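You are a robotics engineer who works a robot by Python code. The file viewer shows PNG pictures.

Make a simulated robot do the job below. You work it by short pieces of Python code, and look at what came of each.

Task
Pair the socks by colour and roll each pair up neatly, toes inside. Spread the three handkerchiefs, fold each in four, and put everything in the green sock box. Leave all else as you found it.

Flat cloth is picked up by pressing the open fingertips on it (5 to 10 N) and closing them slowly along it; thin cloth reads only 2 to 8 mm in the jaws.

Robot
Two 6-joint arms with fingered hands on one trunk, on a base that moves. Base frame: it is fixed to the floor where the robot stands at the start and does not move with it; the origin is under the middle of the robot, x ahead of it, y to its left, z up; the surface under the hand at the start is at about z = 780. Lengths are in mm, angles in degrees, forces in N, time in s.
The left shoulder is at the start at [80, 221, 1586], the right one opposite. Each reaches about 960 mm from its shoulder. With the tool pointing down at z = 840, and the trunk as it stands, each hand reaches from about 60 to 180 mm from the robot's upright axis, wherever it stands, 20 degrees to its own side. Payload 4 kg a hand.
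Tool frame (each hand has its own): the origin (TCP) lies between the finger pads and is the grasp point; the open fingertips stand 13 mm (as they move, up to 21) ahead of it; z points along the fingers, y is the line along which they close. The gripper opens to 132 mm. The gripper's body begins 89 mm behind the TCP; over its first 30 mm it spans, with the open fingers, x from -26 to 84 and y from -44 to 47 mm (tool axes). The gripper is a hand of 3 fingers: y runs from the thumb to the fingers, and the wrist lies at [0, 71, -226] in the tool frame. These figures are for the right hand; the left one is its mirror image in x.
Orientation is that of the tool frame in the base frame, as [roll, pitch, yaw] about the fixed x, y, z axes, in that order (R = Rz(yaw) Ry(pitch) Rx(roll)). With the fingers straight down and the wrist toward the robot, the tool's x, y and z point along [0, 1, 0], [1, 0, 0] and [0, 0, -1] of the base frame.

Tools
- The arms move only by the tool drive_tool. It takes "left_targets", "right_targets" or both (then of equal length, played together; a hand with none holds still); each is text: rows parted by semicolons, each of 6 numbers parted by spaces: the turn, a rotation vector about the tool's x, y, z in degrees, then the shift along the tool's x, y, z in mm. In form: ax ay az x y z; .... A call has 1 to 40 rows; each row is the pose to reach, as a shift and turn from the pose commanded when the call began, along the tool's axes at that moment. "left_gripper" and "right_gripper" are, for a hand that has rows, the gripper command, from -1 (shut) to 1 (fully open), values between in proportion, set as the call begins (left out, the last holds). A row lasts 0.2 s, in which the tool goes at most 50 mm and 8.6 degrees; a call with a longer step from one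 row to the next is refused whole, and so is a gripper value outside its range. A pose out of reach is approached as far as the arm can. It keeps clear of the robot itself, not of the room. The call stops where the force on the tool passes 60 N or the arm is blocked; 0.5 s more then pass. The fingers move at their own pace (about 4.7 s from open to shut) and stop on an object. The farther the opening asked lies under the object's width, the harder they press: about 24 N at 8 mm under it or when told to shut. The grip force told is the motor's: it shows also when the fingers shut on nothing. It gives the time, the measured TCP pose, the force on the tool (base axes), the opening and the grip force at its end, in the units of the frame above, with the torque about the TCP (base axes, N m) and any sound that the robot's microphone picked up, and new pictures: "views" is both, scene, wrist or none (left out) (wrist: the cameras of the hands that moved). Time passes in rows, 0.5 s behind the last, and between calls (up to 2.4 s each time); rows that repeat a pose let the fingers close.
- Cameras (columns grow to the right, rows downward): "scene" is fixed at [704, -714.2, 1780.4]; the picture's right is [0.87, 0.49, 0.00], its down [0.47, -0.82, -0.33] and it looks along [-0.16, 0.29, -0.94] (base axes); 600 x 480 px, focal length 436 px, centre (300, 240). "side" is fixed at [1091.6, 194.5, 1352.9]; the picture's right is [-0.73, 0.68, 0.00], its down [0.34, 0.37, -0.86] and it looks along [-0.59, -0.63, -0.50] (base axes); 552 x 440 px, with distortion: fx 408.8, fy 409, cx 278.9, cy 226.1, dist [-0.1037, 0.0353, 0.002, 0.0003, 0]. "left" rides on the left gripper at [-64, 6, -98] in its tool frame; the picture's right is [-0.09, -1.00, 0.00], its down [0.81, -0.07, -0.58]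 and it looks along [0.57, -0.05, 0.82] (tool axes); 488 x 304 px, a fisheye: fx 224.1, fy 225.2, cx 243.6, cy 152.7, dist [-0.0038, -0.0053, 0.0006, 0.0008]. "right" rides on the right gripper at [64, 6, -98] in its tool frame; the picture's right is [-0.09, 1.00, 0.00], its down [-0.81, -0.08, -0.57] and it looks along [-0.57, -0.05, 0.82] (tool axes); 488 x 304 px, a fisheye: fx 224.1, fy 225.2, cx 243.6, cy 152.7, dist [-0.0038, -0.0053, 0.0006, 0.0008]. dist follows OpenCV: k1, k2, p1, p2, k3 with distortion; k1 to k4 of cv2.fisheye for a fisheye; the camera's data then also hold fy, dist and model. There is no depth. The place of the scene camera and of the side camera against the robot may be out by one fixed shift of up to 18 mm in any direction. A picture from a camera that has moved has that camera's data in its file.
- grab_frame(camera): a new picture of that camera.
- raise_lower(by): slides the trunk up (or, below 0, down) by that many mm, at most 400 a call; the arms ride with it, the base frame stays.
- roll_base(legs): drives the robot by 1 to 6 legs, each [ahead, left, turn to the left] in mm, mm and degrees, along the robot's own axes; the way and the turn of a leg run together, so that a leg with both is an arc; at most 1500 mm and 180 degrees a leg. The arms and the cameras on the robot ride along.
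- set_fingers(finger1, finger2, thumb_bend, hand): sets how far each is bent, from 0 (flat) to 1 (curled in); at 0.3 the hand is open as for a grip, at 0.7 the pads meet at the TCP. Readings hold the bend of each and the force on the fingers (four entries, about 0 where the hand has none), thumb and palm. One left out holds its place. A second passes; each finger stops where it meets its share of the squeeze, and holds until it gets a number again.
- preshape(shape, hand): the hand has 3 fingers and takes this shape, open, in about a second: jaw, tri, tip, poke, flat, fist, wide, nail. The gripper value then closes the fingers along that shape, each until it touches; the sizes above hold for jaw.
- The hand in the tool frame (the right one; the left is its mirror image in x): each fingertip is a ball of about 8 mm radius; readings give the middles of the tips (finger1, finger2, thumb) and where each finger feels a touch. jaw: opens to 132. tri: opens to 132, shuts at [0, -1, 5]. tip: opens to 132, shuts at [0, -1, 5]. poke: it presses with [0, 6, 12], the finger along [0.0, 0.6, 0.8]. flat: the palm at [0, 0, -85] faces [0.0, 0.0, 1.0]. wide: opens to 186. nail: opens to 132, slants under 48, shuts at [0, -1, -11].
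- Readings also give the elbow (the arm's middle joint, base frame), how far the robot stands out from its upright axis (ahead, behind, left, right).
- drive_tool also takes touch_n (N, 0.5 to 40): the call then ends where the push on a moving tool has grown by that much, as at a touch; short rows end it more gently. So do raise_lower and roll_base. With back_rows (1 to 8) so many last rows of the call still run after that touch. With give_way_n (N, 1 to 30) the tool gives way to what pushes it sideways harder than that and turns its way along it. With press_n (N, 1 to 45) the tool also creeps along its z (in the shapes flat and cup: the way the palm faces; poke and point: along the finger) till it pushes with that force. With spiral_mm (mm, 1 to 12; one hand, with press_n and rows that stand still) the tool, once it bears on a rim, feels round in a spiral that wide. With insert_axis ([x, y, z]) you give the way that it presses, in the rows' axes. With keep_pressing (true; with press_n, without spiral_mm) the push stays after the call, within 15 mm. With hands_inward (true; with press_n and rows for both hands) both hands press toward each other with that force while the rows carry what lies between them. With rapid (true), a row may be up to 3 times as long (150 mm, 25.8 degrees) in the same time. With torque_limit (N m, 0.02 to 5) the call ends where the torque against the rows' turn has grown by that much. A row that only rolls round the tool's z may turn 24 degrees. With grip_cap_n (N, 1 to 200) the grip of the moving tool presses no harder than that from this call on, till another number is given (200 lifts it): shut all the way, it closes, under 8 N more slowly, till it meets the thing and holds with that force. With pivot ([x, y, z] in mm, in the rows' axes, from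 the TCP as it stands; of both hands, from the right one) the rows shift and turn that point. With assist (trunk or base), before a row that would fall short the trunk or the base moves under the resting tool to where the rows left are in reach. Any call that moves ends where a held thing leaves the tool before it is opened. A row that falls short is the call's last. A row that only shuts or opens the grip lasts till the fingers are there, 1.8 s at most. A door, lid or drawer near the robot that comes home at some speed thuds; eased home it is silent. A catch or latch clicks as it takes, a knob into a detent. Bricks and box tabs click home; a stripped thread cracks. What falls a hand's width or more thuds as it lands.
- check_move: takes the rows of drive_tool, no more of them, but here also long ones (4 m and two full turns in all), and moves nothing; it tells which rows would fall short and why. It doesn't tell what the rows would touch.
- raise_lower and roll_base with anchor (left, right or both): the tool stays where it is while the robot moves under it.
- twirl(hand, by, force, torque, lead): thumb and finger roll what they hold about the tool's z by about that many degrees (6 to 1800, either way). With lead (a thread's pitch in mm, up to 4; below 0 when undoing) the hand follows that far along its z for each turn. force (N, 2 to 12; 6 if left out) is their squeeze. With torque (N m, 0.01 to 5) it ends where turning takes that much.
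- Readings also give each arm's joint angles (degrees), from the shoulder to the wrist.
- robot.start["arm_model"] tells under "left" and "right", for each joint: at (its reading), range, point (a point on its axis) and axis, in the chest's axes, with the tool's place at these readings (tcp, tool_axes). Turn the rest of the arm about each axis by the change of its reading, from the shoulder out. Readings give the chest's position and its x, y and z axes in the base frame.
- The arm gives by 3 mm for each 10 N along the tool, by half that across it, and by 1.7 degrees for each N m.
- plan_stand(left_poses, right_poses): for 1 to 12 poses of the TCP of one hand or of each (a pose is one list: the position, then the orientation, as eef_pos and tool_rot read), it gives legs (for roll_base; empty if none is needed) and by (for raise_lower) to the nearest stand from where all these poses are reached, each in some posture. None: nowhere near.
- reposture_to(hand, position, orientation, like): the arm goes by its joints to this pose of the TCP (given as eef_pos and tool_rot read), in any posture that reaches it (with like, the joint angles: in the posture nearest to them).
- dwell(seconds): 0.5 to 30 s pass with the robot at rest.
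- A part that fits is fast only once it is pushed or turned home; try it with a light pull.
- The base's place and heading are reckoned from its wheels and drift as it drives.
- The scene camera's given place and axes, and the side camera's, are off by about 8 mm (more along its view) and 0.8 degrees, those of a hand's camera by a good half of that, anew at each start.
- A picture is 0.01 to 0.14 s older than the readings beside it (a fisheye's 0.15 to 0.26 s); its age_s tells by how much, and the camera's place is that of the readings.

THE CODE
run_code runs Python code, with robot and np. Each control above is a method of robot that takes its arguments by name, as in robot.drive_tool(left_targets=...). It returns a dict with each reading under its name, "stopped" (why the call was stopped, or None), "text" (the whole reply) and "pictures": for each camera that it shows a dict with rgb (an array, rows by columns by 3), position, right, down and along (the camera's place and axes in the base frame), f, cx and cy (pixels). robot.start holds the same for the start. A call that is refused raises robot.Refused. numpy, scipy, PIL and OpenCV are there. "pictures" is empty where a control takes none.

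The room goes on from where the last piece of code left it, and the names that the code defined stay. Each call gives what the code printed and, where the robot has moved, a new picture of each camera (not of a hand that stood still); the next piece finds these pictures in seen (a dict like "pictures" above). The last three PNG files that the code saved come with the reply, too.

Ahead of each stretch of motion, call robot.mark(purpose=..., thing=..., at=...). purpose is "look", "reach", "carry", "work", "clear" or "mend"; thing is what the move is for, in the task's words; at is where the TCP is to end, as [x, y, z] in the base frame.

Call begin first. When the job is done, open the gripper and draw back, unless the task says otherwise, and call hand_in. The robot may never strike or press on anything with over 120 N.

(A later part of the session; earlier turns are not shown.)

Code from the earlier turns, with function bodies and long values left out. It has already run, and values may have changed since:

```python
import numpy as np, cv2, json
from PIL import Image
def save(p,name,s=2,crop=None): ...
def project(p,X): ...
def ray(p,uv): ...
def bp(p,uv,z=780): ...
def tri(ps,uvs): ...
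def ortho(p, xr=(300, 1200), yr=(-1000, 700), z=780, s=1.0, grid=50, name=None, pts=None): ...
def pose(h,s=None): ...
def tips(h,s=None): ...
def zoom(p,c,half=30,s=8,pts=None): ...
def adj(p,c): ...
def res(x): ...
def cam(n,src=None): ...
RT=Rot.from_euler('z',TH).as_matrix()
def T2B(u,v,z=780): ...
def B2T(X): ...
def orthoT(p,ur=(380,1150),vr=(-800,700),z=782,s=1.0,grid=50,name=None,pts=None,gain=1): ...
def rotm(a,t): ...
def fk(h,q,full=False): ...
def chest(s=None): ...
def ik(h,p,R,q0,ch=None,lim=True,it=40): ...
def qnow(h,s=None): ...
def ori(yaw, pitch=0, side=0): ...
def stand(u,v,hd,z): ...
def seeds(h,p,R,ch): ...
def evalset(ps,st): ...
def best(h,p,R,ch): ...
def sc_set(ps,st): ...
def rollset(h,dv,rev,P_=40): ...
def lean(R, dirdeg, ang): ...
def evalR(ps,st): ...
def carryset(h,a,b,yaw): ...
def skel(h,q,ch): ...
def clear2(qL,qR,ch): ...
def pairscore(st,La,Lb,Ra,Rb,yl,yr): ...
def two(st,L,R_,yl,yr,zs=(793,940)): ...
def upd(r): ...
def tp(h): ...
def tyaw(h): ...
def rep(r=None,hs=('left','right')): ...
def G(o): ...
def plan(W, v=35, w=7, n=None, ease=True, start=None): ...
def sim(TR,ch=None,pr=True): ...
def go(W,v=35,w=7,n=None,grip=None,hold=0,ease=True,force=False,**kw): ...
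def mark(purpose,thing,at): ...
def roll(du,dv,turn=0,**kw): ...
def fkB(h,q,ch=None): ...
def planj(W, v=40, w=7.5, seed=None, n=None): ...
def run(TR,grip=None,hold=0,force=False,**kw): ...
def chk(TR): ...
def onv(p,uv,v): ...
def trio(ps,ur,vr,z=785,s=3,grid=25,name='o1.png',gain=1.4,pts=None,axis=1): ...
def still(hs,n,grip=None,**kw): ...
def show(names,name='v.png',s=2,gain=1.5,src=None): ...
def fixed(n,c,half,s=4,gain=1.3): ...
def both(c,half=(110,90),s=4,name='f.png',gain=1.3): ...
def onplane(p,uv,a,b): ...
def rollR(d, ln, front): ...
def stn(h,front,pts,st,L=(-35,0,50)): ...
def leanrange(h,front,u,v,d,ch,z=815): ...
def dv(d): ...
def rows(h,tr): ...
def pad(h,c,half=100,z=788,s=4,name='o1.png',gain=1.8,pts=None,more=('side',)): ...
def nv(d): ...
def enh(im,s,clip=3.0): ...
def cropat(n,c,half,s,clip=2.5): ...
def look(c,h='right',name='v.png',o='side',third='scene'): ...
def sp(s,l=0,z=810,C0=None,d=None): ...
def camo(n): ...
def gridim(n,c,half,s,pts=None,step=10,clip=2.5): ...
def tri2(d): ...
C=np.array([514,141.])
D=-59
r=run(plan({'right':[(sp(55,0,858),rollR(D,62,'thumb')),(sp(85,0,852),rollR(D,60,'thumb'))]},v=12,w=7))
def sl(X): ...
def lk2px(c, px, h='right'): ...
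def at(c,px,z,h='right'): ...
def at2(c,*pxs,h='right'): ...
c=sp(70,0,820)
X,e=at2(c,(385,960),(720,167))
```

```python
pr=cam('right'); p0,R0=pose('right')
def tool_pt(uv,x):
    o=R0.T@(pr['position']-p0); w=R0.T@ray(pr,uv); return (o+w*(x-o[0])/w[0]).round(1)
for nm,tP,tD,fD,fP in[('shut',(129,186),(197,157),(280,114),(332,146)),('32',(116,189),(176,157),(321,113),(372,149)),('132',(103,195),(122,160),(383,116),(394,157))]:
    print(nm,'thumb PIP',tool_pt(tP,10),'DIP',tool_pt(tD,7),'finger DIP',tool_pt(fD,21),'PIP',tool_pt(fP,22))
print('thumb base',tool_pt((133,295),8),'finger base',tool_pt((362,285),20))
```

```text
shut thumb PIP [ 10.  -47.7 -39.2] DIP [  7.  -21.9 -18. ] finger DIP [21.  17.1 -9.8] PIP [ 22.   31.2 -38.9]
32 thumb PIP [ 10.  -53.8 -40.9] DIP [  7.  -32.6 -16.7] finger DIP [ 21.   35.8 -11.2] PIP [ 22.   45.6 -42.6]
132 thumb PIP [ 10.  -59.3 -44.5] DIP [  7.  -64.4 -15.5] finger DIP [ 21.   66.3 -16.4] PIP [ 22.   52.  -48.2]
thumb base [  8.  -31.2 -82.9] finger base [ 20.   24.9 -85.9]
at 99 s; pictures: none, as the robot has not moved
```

```python
r=run(plan({'right':[(sp(45,0,850),rollR(D,56,'thumb')),(sp(12,0,830),rollR(D,48,'thumb')),(sp(4,0,812),rollR(D,44,'thumb'))]},v=14,w=7)); rep(r,['right'])
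look(sp(20,0,800))
```

```text
sim right 10 rows, err 0.1 margins [ 65.  54.  68. 142.  50.  74.] end [-42.  -7.  70.   4. -62. -64.]
arm clearance 278
  > right joints allow a turn about the tool's z of: [270.0, -70.0]
right T [515.2 137.8 811.8] yaw 120 z [-0.36  0.6  -0.72] F [ 0.7 -0.7 -1.3] open 0.3 grip 24.2 tips [[11.3, 3.2, 6.3], [-11.6, 3.8, 4.4], [0.1, -11.8, 3.1]] ff [0.0, 0.0, 0.0, 0.1, 0.0, 0.1] q [-43.  -7.  70.   4. -62. -63.]
t 101.4 chest [ 288.   -8. 1586.] [273.5, -92.2, 0.3]
at 102 s; pictures: scene, right, side, v.png
```

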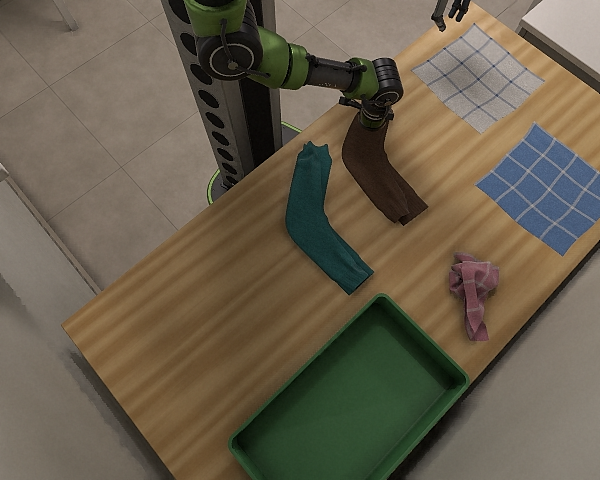

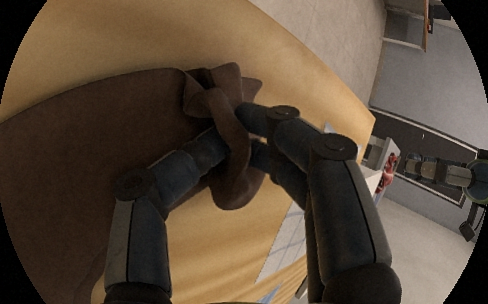

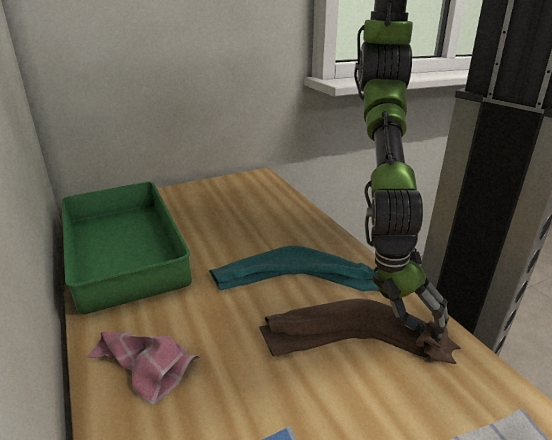

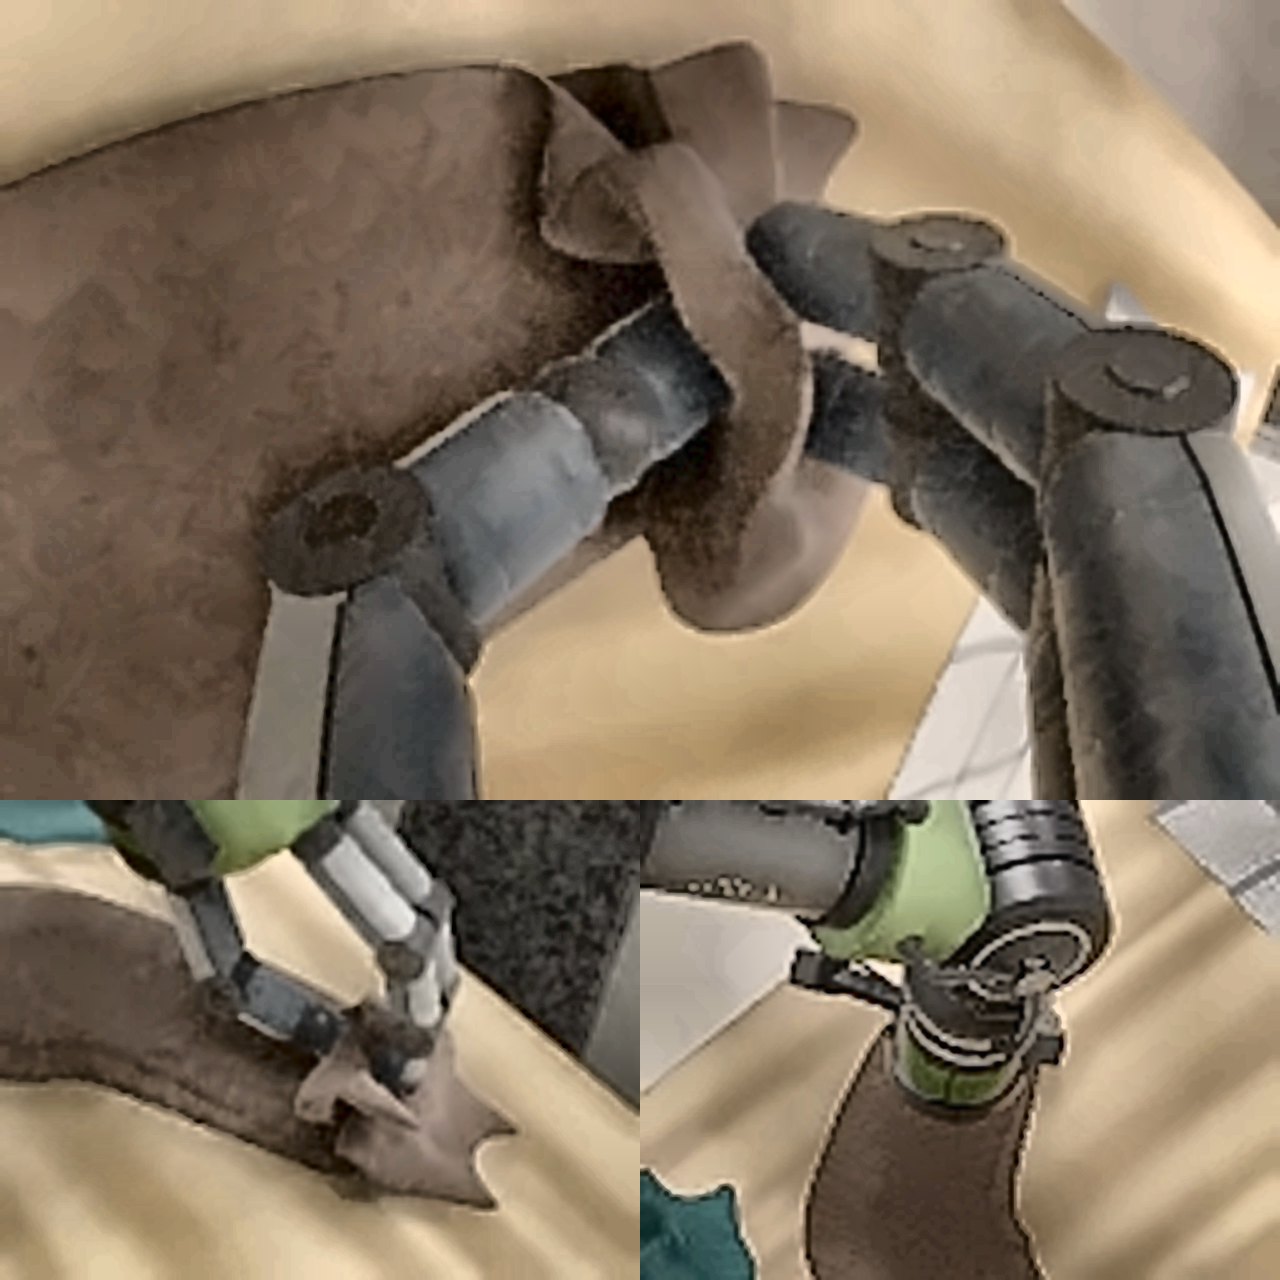

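```python
def fp(s,z,ln,o,l=0,d=None,who='f'):
    # TCP pose from the place of the fingertips' middle (who='f') or the thumb's (who='t'); thumb leads
    a=np.radians(ln); y=(o+16)/2*(1 if who=='f' else -1); zt=5 if who=='f' else 4
    ds=-y*np.cos(a)-zt*np.sin(a); dz=y*np.sin(a)-zt*np.cos(a)
    return (sp(s-ds,l,z-dz,d=d),rollR(D if d is None else d,ln,'thumb'))
def tsl(h='right'): return [sl(B2T(x)) for x in tips(h)]
print(tsl())
TRr=plan({'right':[fp(3,817,32,0),fp(13,817,12,10),fp(24,811,-6,20),fp(30,802,-15,28)]},n=10)
r=run(TRr,grip={'right':28}); rep(r,['right']); print(tsl())
look(sp(25,0,800))
```

```text
[array([ -3.3, -11.9, 809.6]), array([ -2.3,  11. , 811.2]), array([ 9.700e+00, -8.000e-01,  8.014e+02])]
sim right 10 rows, err 0.1 margins [ 41.  59.  36. 133.  13. 111.] end [ -66.   17.   38.  -31. -102.  -31.]
arm clearance 185
  > right joints allow a turn about the tool's z of: [210.0, -130.0]
right T [539.9  98.8 812.7] yaw 121 z [ 0.14 -0.22 -0.97] F [-0.3  0.1  1. ] open 27.1 grip 0.1 tips [[11.7, 21.9, 5.4], [-12.4, 22.9, 6.8], [-0.1, -22.6, 4.2]] ff [0.1, 0.0, 0.0, 0.0, 0.0, 0.0] q [ -67.   17.   38.  -31. -102.  -31.]
t 104.0 chest [ 287.   -6. 1586.] [273.5, -92.2, 0.3]
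[array([ 29.8, -11.4, 801.7]), array([ 29.1,  12.7, 800.1]), array([7.240e+01, 7.000e-01, 8.146e+02])]
at 104 s; pictures: scene, right, side, v.png
```

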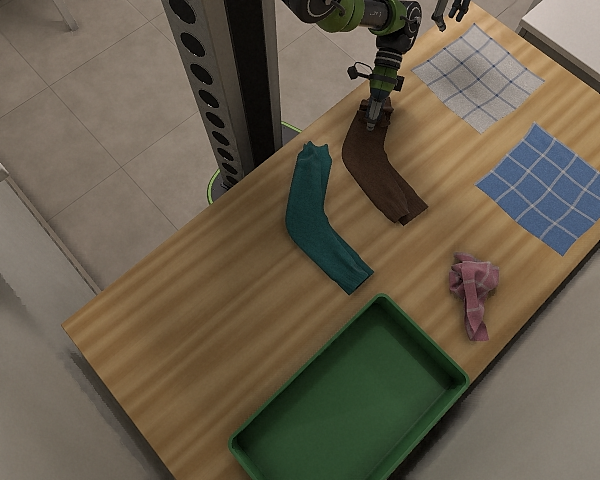

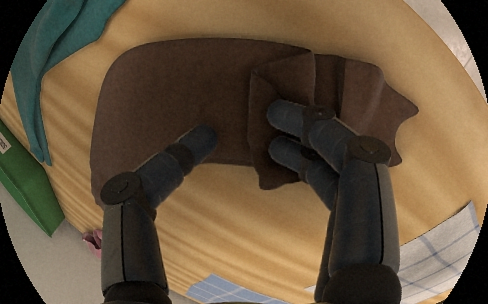

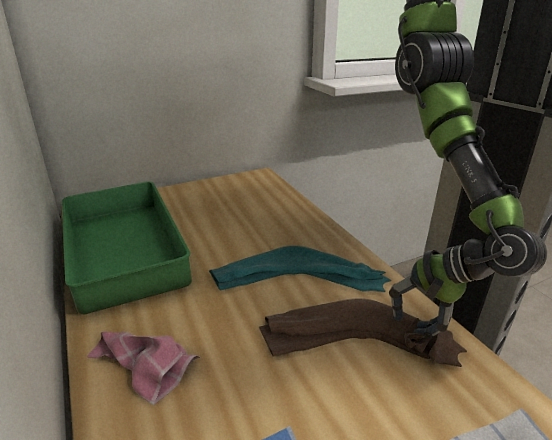

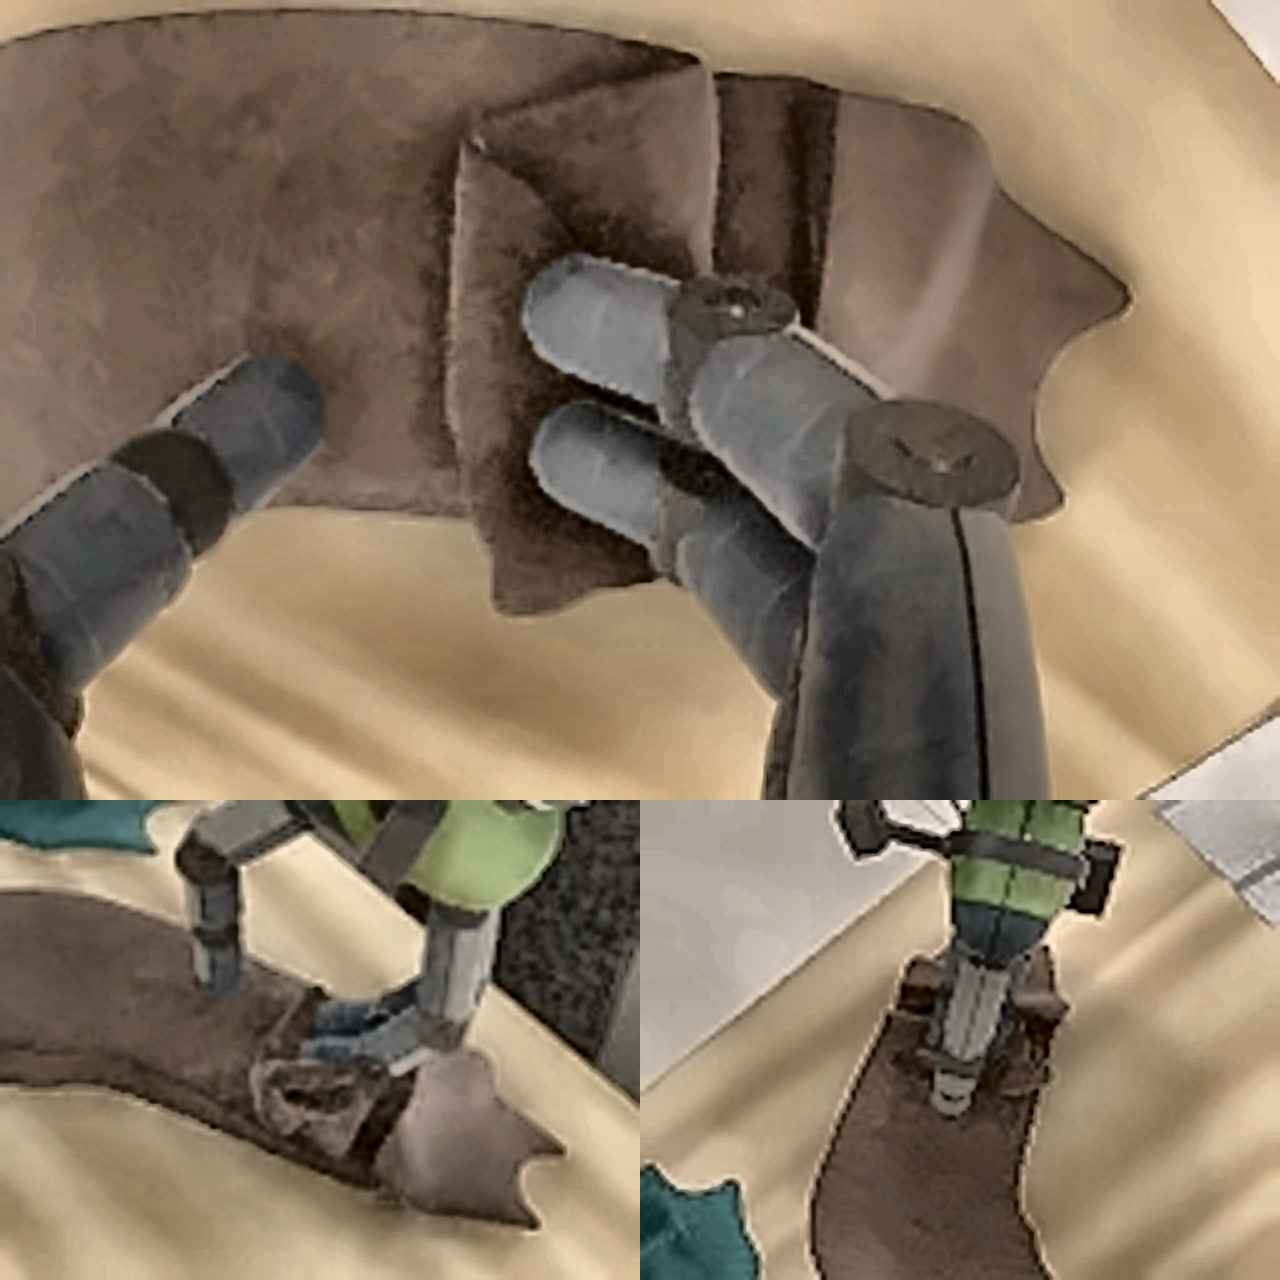

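```python
r=run(plan({'right':[fp(28,825,-12,28),(sp(10,0,845),rollR(D,-5,'thumb')),(sp(-22,0,842),rollR(D,-5,'thumb'))]},v=22)); rep(r,['right']); print(tsl())
look(sp(10,0,800))
```

```text
sim right 7 rows, err 0.2 margins [ 38.  75.  43. 133.   9. 135.] end [ -69.   15.   51.  -25. -104.  -33.]
arm clearance 159
  > right joints allow a turn about the tool's z of: [210.0, -130.0]
right T [502.4 159.9 841.8] yaw 121 z [ 0.04 -0.08 -1.  ] F [0.4 0.1 0.1] open 27.1 grip 0.0 tips [[11.7, 21.9, 5.4], [-12.4, 22.9, 6.8], [-0.1, -22.6, 4.2]] ff [0.0, 0.0, 0.1, 0.0, 0.0, 0.0] q [ -70.   16.   50.  -25. -104.  -32.]
t 105.9 chest [ 287.   -7. 1586.] [273.5, -92.2, 0.3]
[array([-43.5, -11.8, 834.5]), array([-44.4,  12.3, 833. ]), array([ 7.000e-01, -1.000e-01,  8.396e+02])]
at 106 s; pictures: scene, right, side, v.png
```

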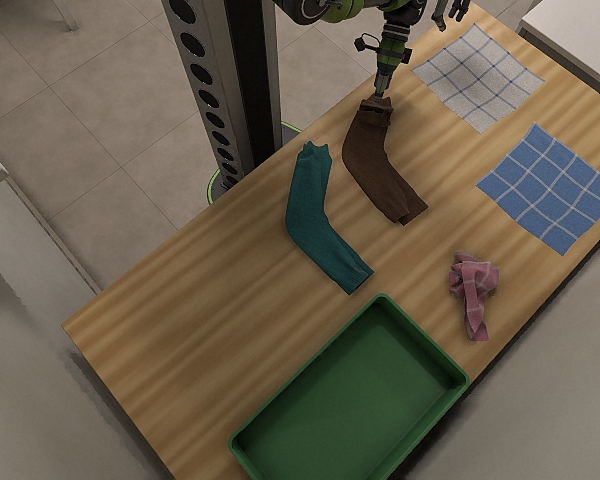

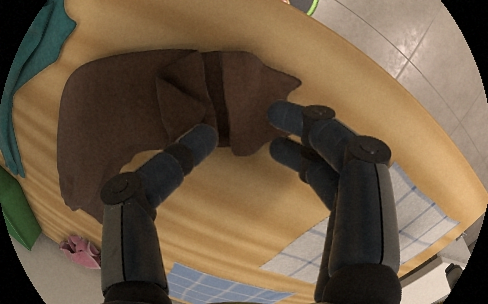

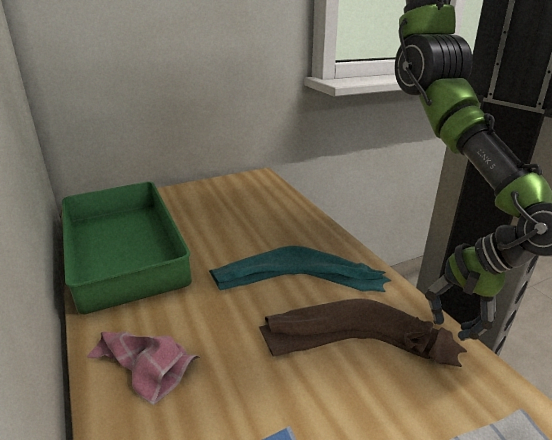

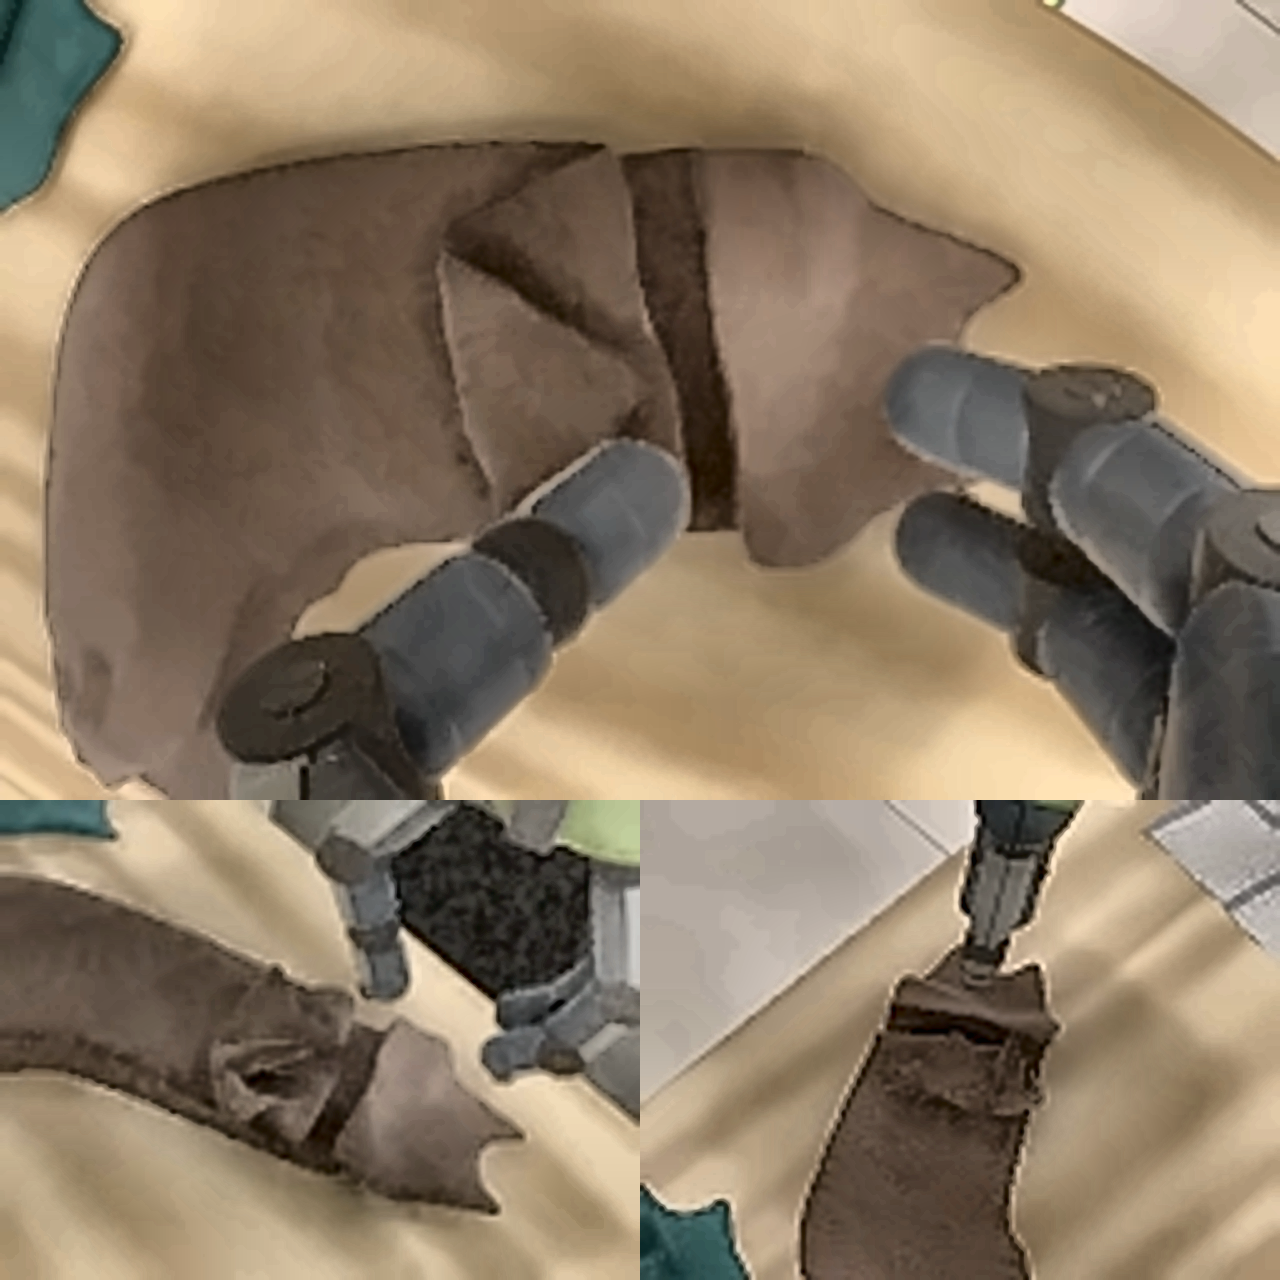

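```python
def orthoS(n,z,sr=(-70,130),lr=(-70,70),s=4):
    p=camo(n); ss=np.arange(sr[1],sr[0],-1/s); ll=np.arange(lr[0],lr[1],1/s)
    Sg,Lg=np.meshgrid(ss,ll); XY=C+Sg[...,None]*dv(D)+Lg[...,None]*nv(D)
    X=np.concatenate([XY,np.full(Sg.shape+(1,),z)],-1)@RT.T; uv=np.nan_to_num(project(p,X),nan=-9)
    im=cv2.remap(enh(p['rgb'],1,2.0),uv[...,0].astype('f4'),uv[...,1].astype('f4'),cv2.INTER_CUBIC); ov=im.copy()
    for a in range(-300,400,20):
        if sr[0]<a<sr[1]: x=int((sr[1]-a)*s); cv2.line(ov,(x,0),(x,ov.shape[0]),(255,255,255),1)
        if lr[0]<a<lr[1]: y=int((a-lr[0])*s); cv2.line(ov,(0,y),(ov.shape[1],y),(255,255,255),1)
    im=cv2.addWeighted(im,.75,ov,.25,0)
    for a in range(-300,400,20):
        if sr[0]<a<sr[1]: cv2.putText(im,str(a),(int((sr[1]-a)*s)-10,12),0,.4,(0,0,255),1)
        if lr[0]<a<lr[1]: cv2.putText(im,str(a),(2,int((a-lr[0])*s)+4),0,.4,(0,0,255),1)
    cv2.putText(im,'%s z=%d'%(n,z),(30,im.shape[0]-8),0,.5,(255,0,0),1); return im
def maps(z=790,sr=(-70,130),lr=(-70,70),name='m.png',h='right',z2=None):
    z2=z2 or z+15
    Image.fromarray(np.vstack([np.hstack([orthoS(h,z,sr,lr),orthoS(h,z2,sr,lr)]),np.hstack([orthoS('side',z,sr,lr),orthoS('scene',z,sr,lr)])])).save(name)
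maps(784,z2=797)
```

```text
at 106 s; pictures: m.png
```

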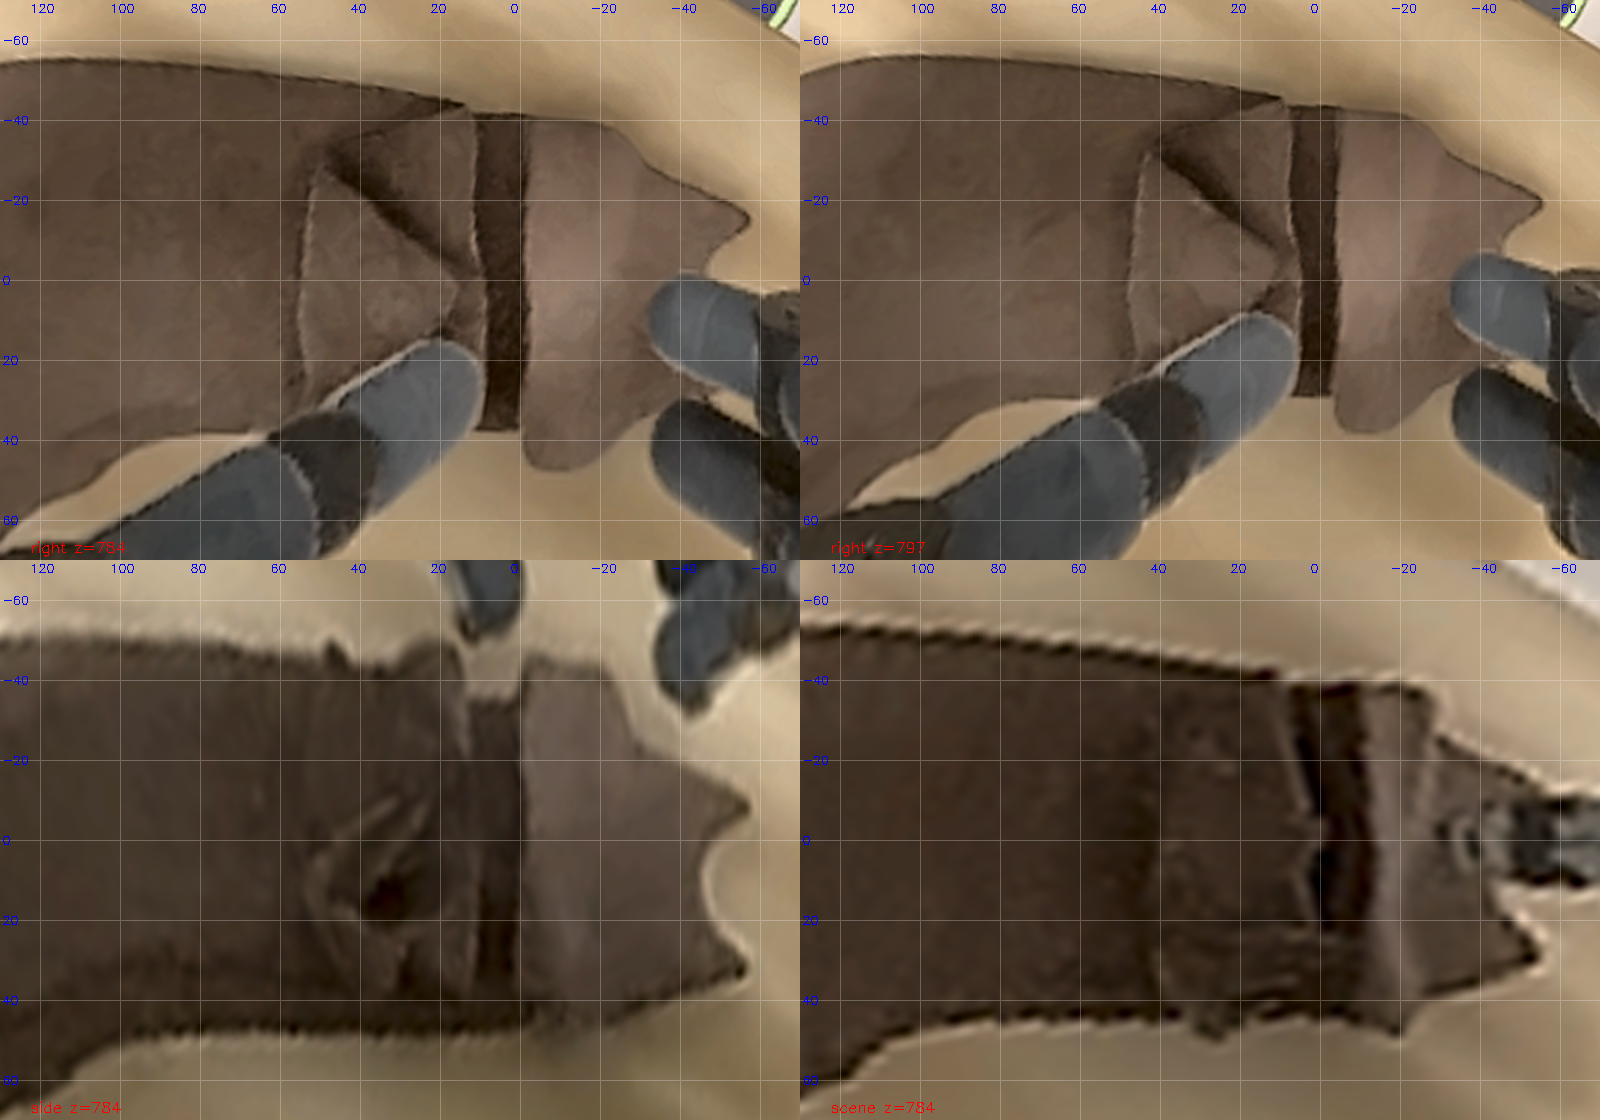

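```python
o=72; ln=-10
r=run(plan({'right':[fp(-50,820,ln,o,4),fp(-49,797,ln,o,4)]},n=8),grip={'right':o}); rep(r,['right']); print(tsl())
r=run(plan({'right':[fp(-47,790,ln,o,4),fp(-36,790,ln,o,4),fp(-22,792,ln,o,4),fp(-10,802,ln,o,3)]},v=8)); rep(r,['right']); print(tsl())
look(sp(10,0,800))
```

```text
sim right 8 rows, err 0.2 margins [ 38.  82.  23. 137.  11. 139.] end [-69.  26.  25. -26. -95. -27.]
arm clearance 151
  > right joints allow a turn about the tool's z of: [20.0, -130.0]
right T [514.6 148.1 809.7] yaw 121 z [ 0.09 -0.14 -0.99] F [-0.3  0.1  0.2] open 72.9 grip 0.1 tips [[11.5, 43.6, 5.5], [-11.8, 43.6, 6.2], [0.0, -45.0, 4.3]] ff [0.0, 0.0, 0.1, 0.0, 0.1, 0.0] q [-69.  25.  27. -26. -95. -27.]
t 108.0 chest [ 287.   -7. 1586.] [273.5, -92.2, 0.3]
[array([-47.9,  -7.2, 796.9]), array([-47.7,  16.1, 796.2]), array([ 39.3,   4.1, 813. ])]
sim right 8 rows, err 0.2 margins [ 38.  81.  16. 135.  15. 139.] end [ -66.   15.   44.  -29. -100.  -33.]
arm clearance 152
  > right joints allow a turn about the tool's z of: [220.0, -130.0]
right T [533.5 115.1 814.6] yaw 121 z [ 0.09 -0.15 -0.98] F [0.  0.3 0.4] open 72.9 grip 0.1 tips [[11.5, 43.6, 5.5], [-11.4, 43.4, 4.4], [0.0, -45.0, 4.3]] ff [0.1, 0.0, 0.1, 0.1, 0.1, 0.0] q [ -66.   15.   43.  -29. -101.  -32.]
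t 110.0 chest [ 288.   -7. 1586.] [273.5, -92.2, 0.3]
[array([ -9.7,  -8. , 801.4]), array([ -9.6,  14.9, 802.6]), array([ 77.3,   3.3, 818.3])]
at 110 s; pictures: scene, right, side, v.png
```

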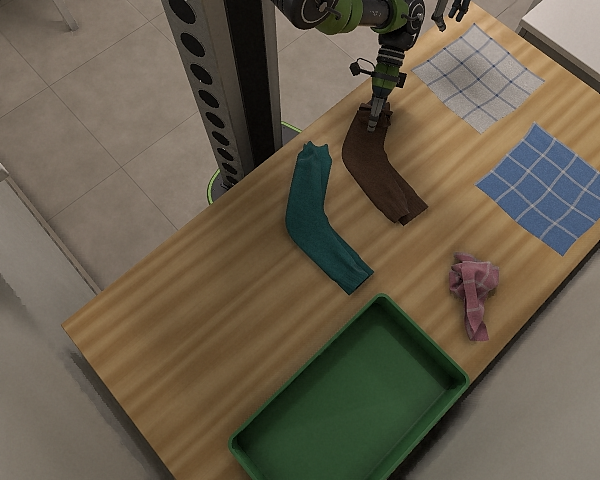

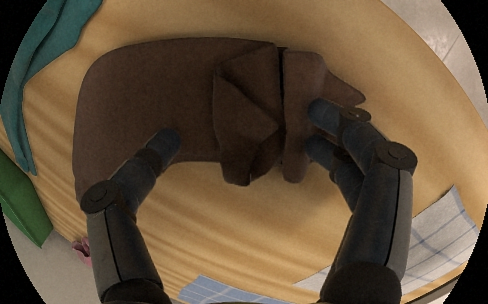

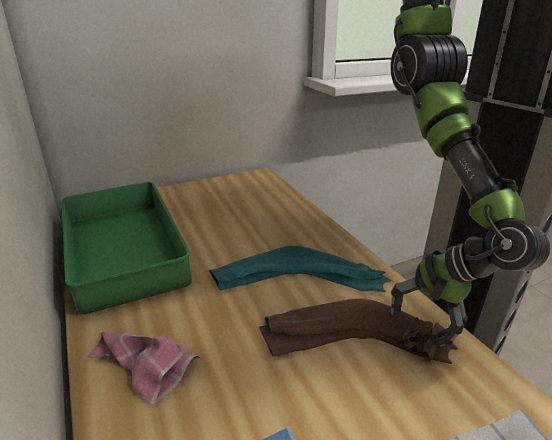

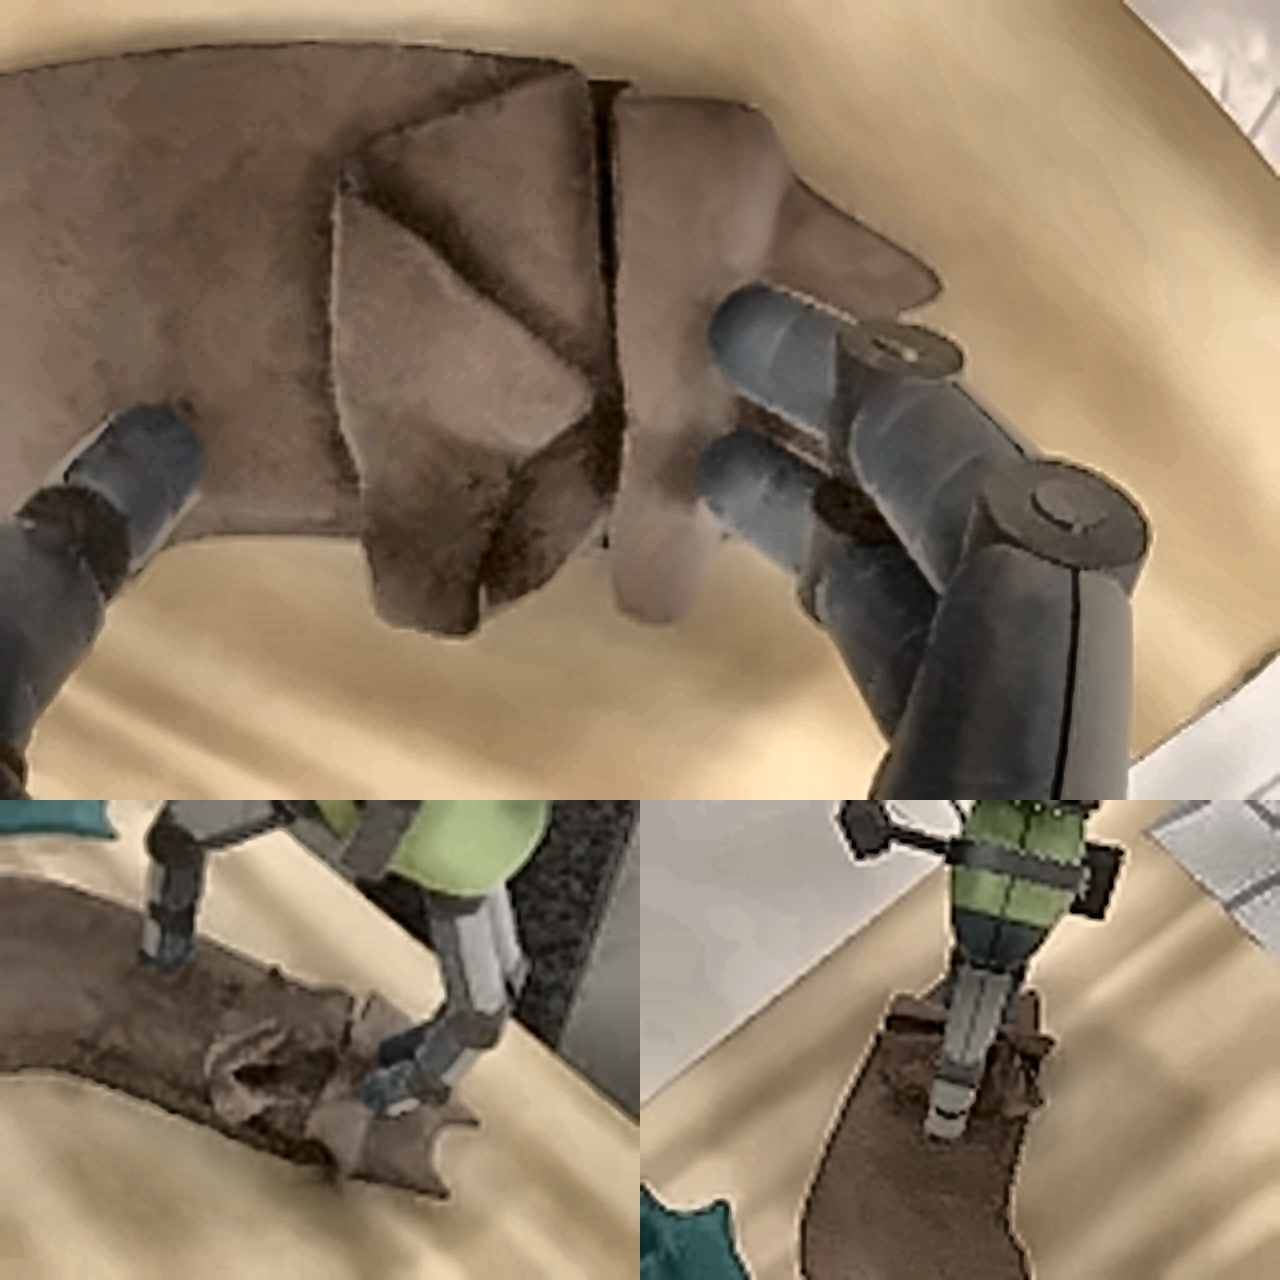

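```python
o=72
r=run(plan({'right':[fp(-18,810,-8,o,2),fp(-31,803,-5,o,1),fp(-31,790.5,-2.5,o,1)]},v=10)); rep(r,['right']); print(tsl())
th=tsl()[2]
r=run(plan({'right':[fp(th[0],th[2],-2.5,44,1,who='t')]},n=5,ease=False),grip={'right':44}); rep(r,['right']); print(tsl())
look(sp(20,0,800))
```

```text
sim right 6 rows, err 0.2 margins [ 41.  79.  42. 135.  14. 138.] end [-65.  14.  44. -25. -93. -32.]
arm clearance 182
  > right joints allow a turn about the tool's z of: [210.0, -120.0]
right T [521.  131.  797.6] yaw 121 z [ 0.02 -0.03 -1.  ] F [ 0.3 -0.2  1.4] open 72.9 grip 0.0 tips [[11.5, 43.6, 5.5], [-11.4, 43.4, 4.4], [0.0, -45.0, 4.3]] ff [0.0, 0.0, 0.0, 0.0, 0.0, 0.0] q [-66.  14.  45. -25. -94. -32.]
t 111.8 chest [ 287.   -7. 1586.] [273.5, -92.2, 0.3]
[array([-31.1, -10.7, 790.3]), array([-31.1,  12.1, 791.4]), array([ 57.3,   1.1, 795.2])]
sim right 5 rows, err 0.0 margins [ 42.  78.  43. 138.  21. 138.] end [-64.  12.  48. -26. -94. -34.]
arm clearance 195
  > right joints allow a turn about the tool's z of: [220.0, -120.0]
right T [528.9 118.2 798. ] yaw 121 z [ 0.02 -0.04 -1.  ] F [-0.2  0.4  0.3] open 42.9 grip 0.0 tips [[12.2, 28.9, 4.7], [-11.8, 29.8, 4.8], [0.2, -31.1, 3.9]] ff [0.0, 0.0, 0.1, 0.0, 0.0, 0.1] q [-64.  12.  48. -26. -94. -34.]
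t 113.3 chest [ 287.   -7. 1586.] [273.5, -92.2, 0.3]
[array([ -1.4, -11.3, 792. ]), array([ -2.4,  12.7, 791.9]), array([ 58.5,   0.9, 795.5])]
at 114 s; pictures: scene, right, side, v.png
```

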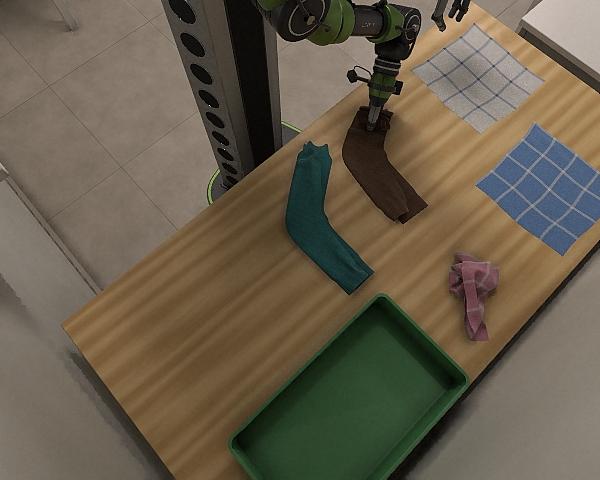

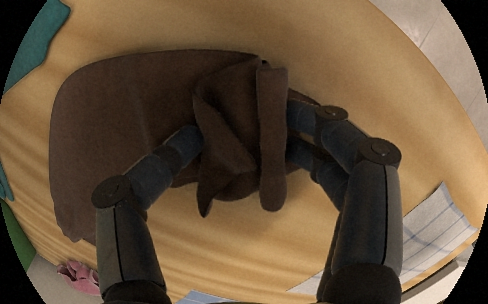

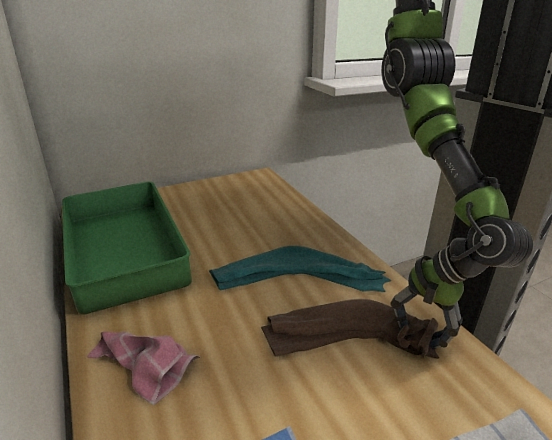

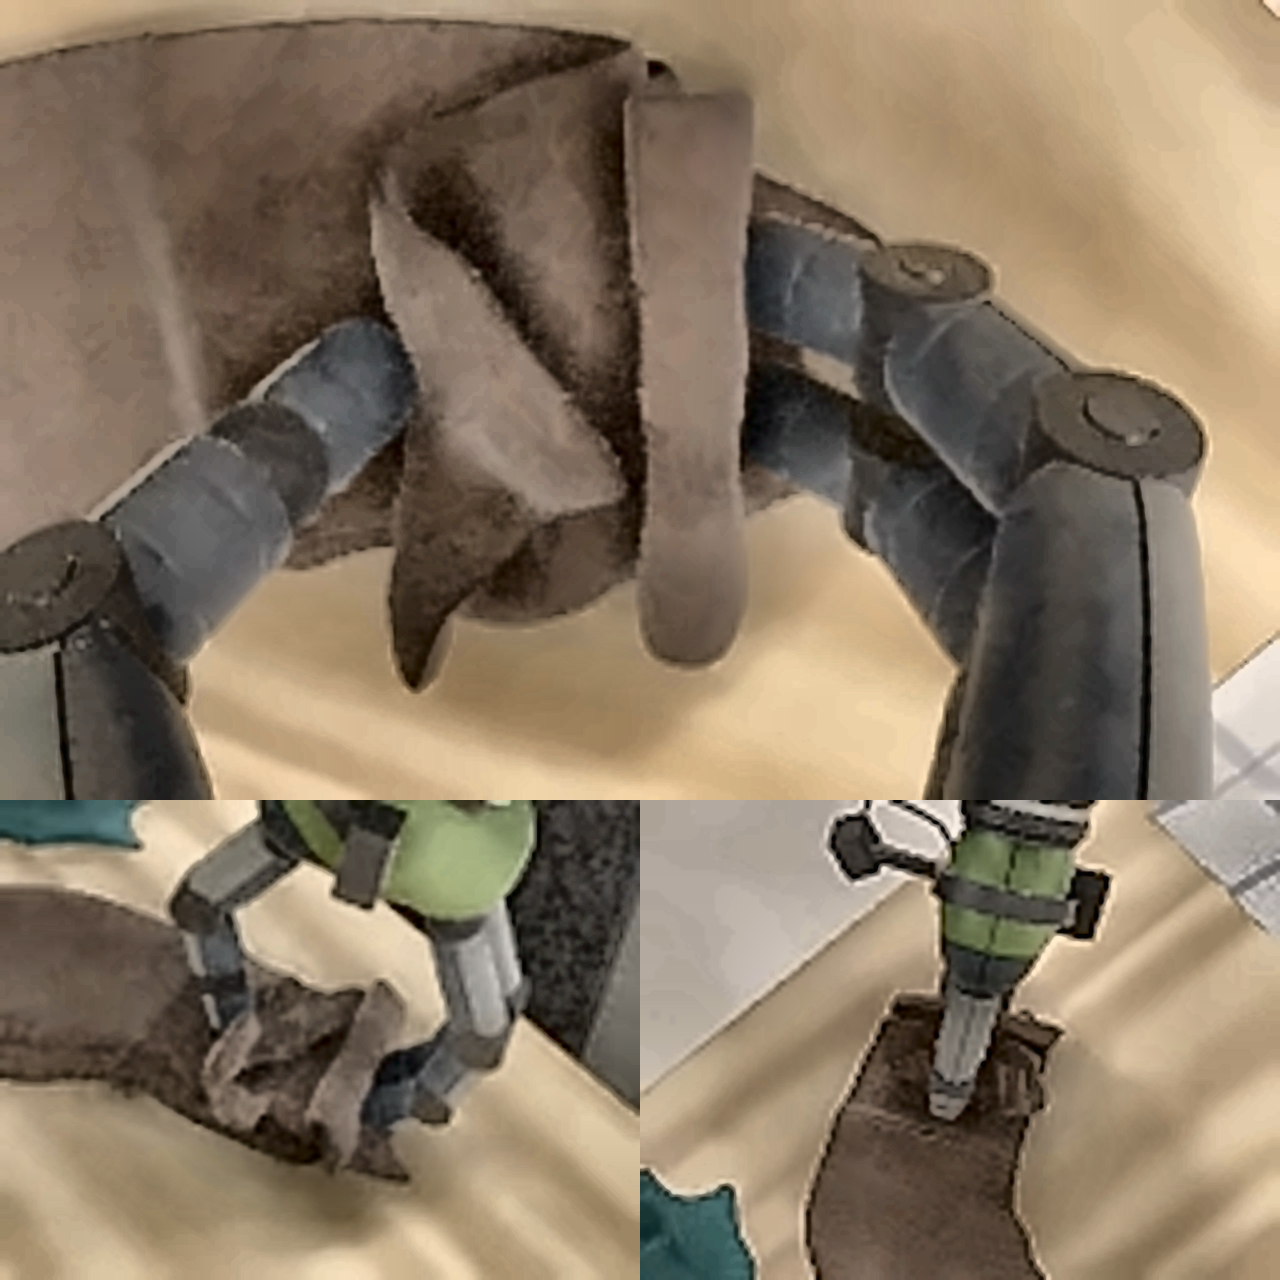

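```python
r=run(plan({'right':[fp(57,795.5,0,34,1,who='t'),fp(56,796,10,27,1,who='t'),fp(55,798,30,26,1,who='t'),fp(54,801,50,26,1,who='t')]},v=7,w=6.5),grip={'right':26}); rep(r,['right']); print(tsl())
look(sp(35,0,805))
```

```text
sim right 11 rows, err 0.3 margins [ 44.  56.  49. 138.  21.  93.] end [-30. -10.  72.  11. -60. -79.]
arm clearance 213
  > right joints allow a turn about the tool's z of: [120.0, -50.0]
right T [537.5 103.4 819.7] yaw 121 z [-0.39  0.65 -0.65] F [ 0.8  0.1 -1.8] open 25.4 grip 0.1 tips [[12.4, 22.1, 5.9], [-12.2, 20.4, 5.6], [-0.3, -21.9, 3.4]] ff [0.1, 0.1, 0.0, 0.1, 0.1, 0.1] q [-31. -10.  73.  11. -60. -78.]
t 116.2 chest [ 288.   -8. 1586.] [273.5, -92.2, 0.3]
[array([ 25.5, -11.6, 832.7]), array([ 26.9,  13. , 831.7]), array([ 55.9,   1.2, 800.8])]
at 116 s; pictures: scene, right, side, v.png
```

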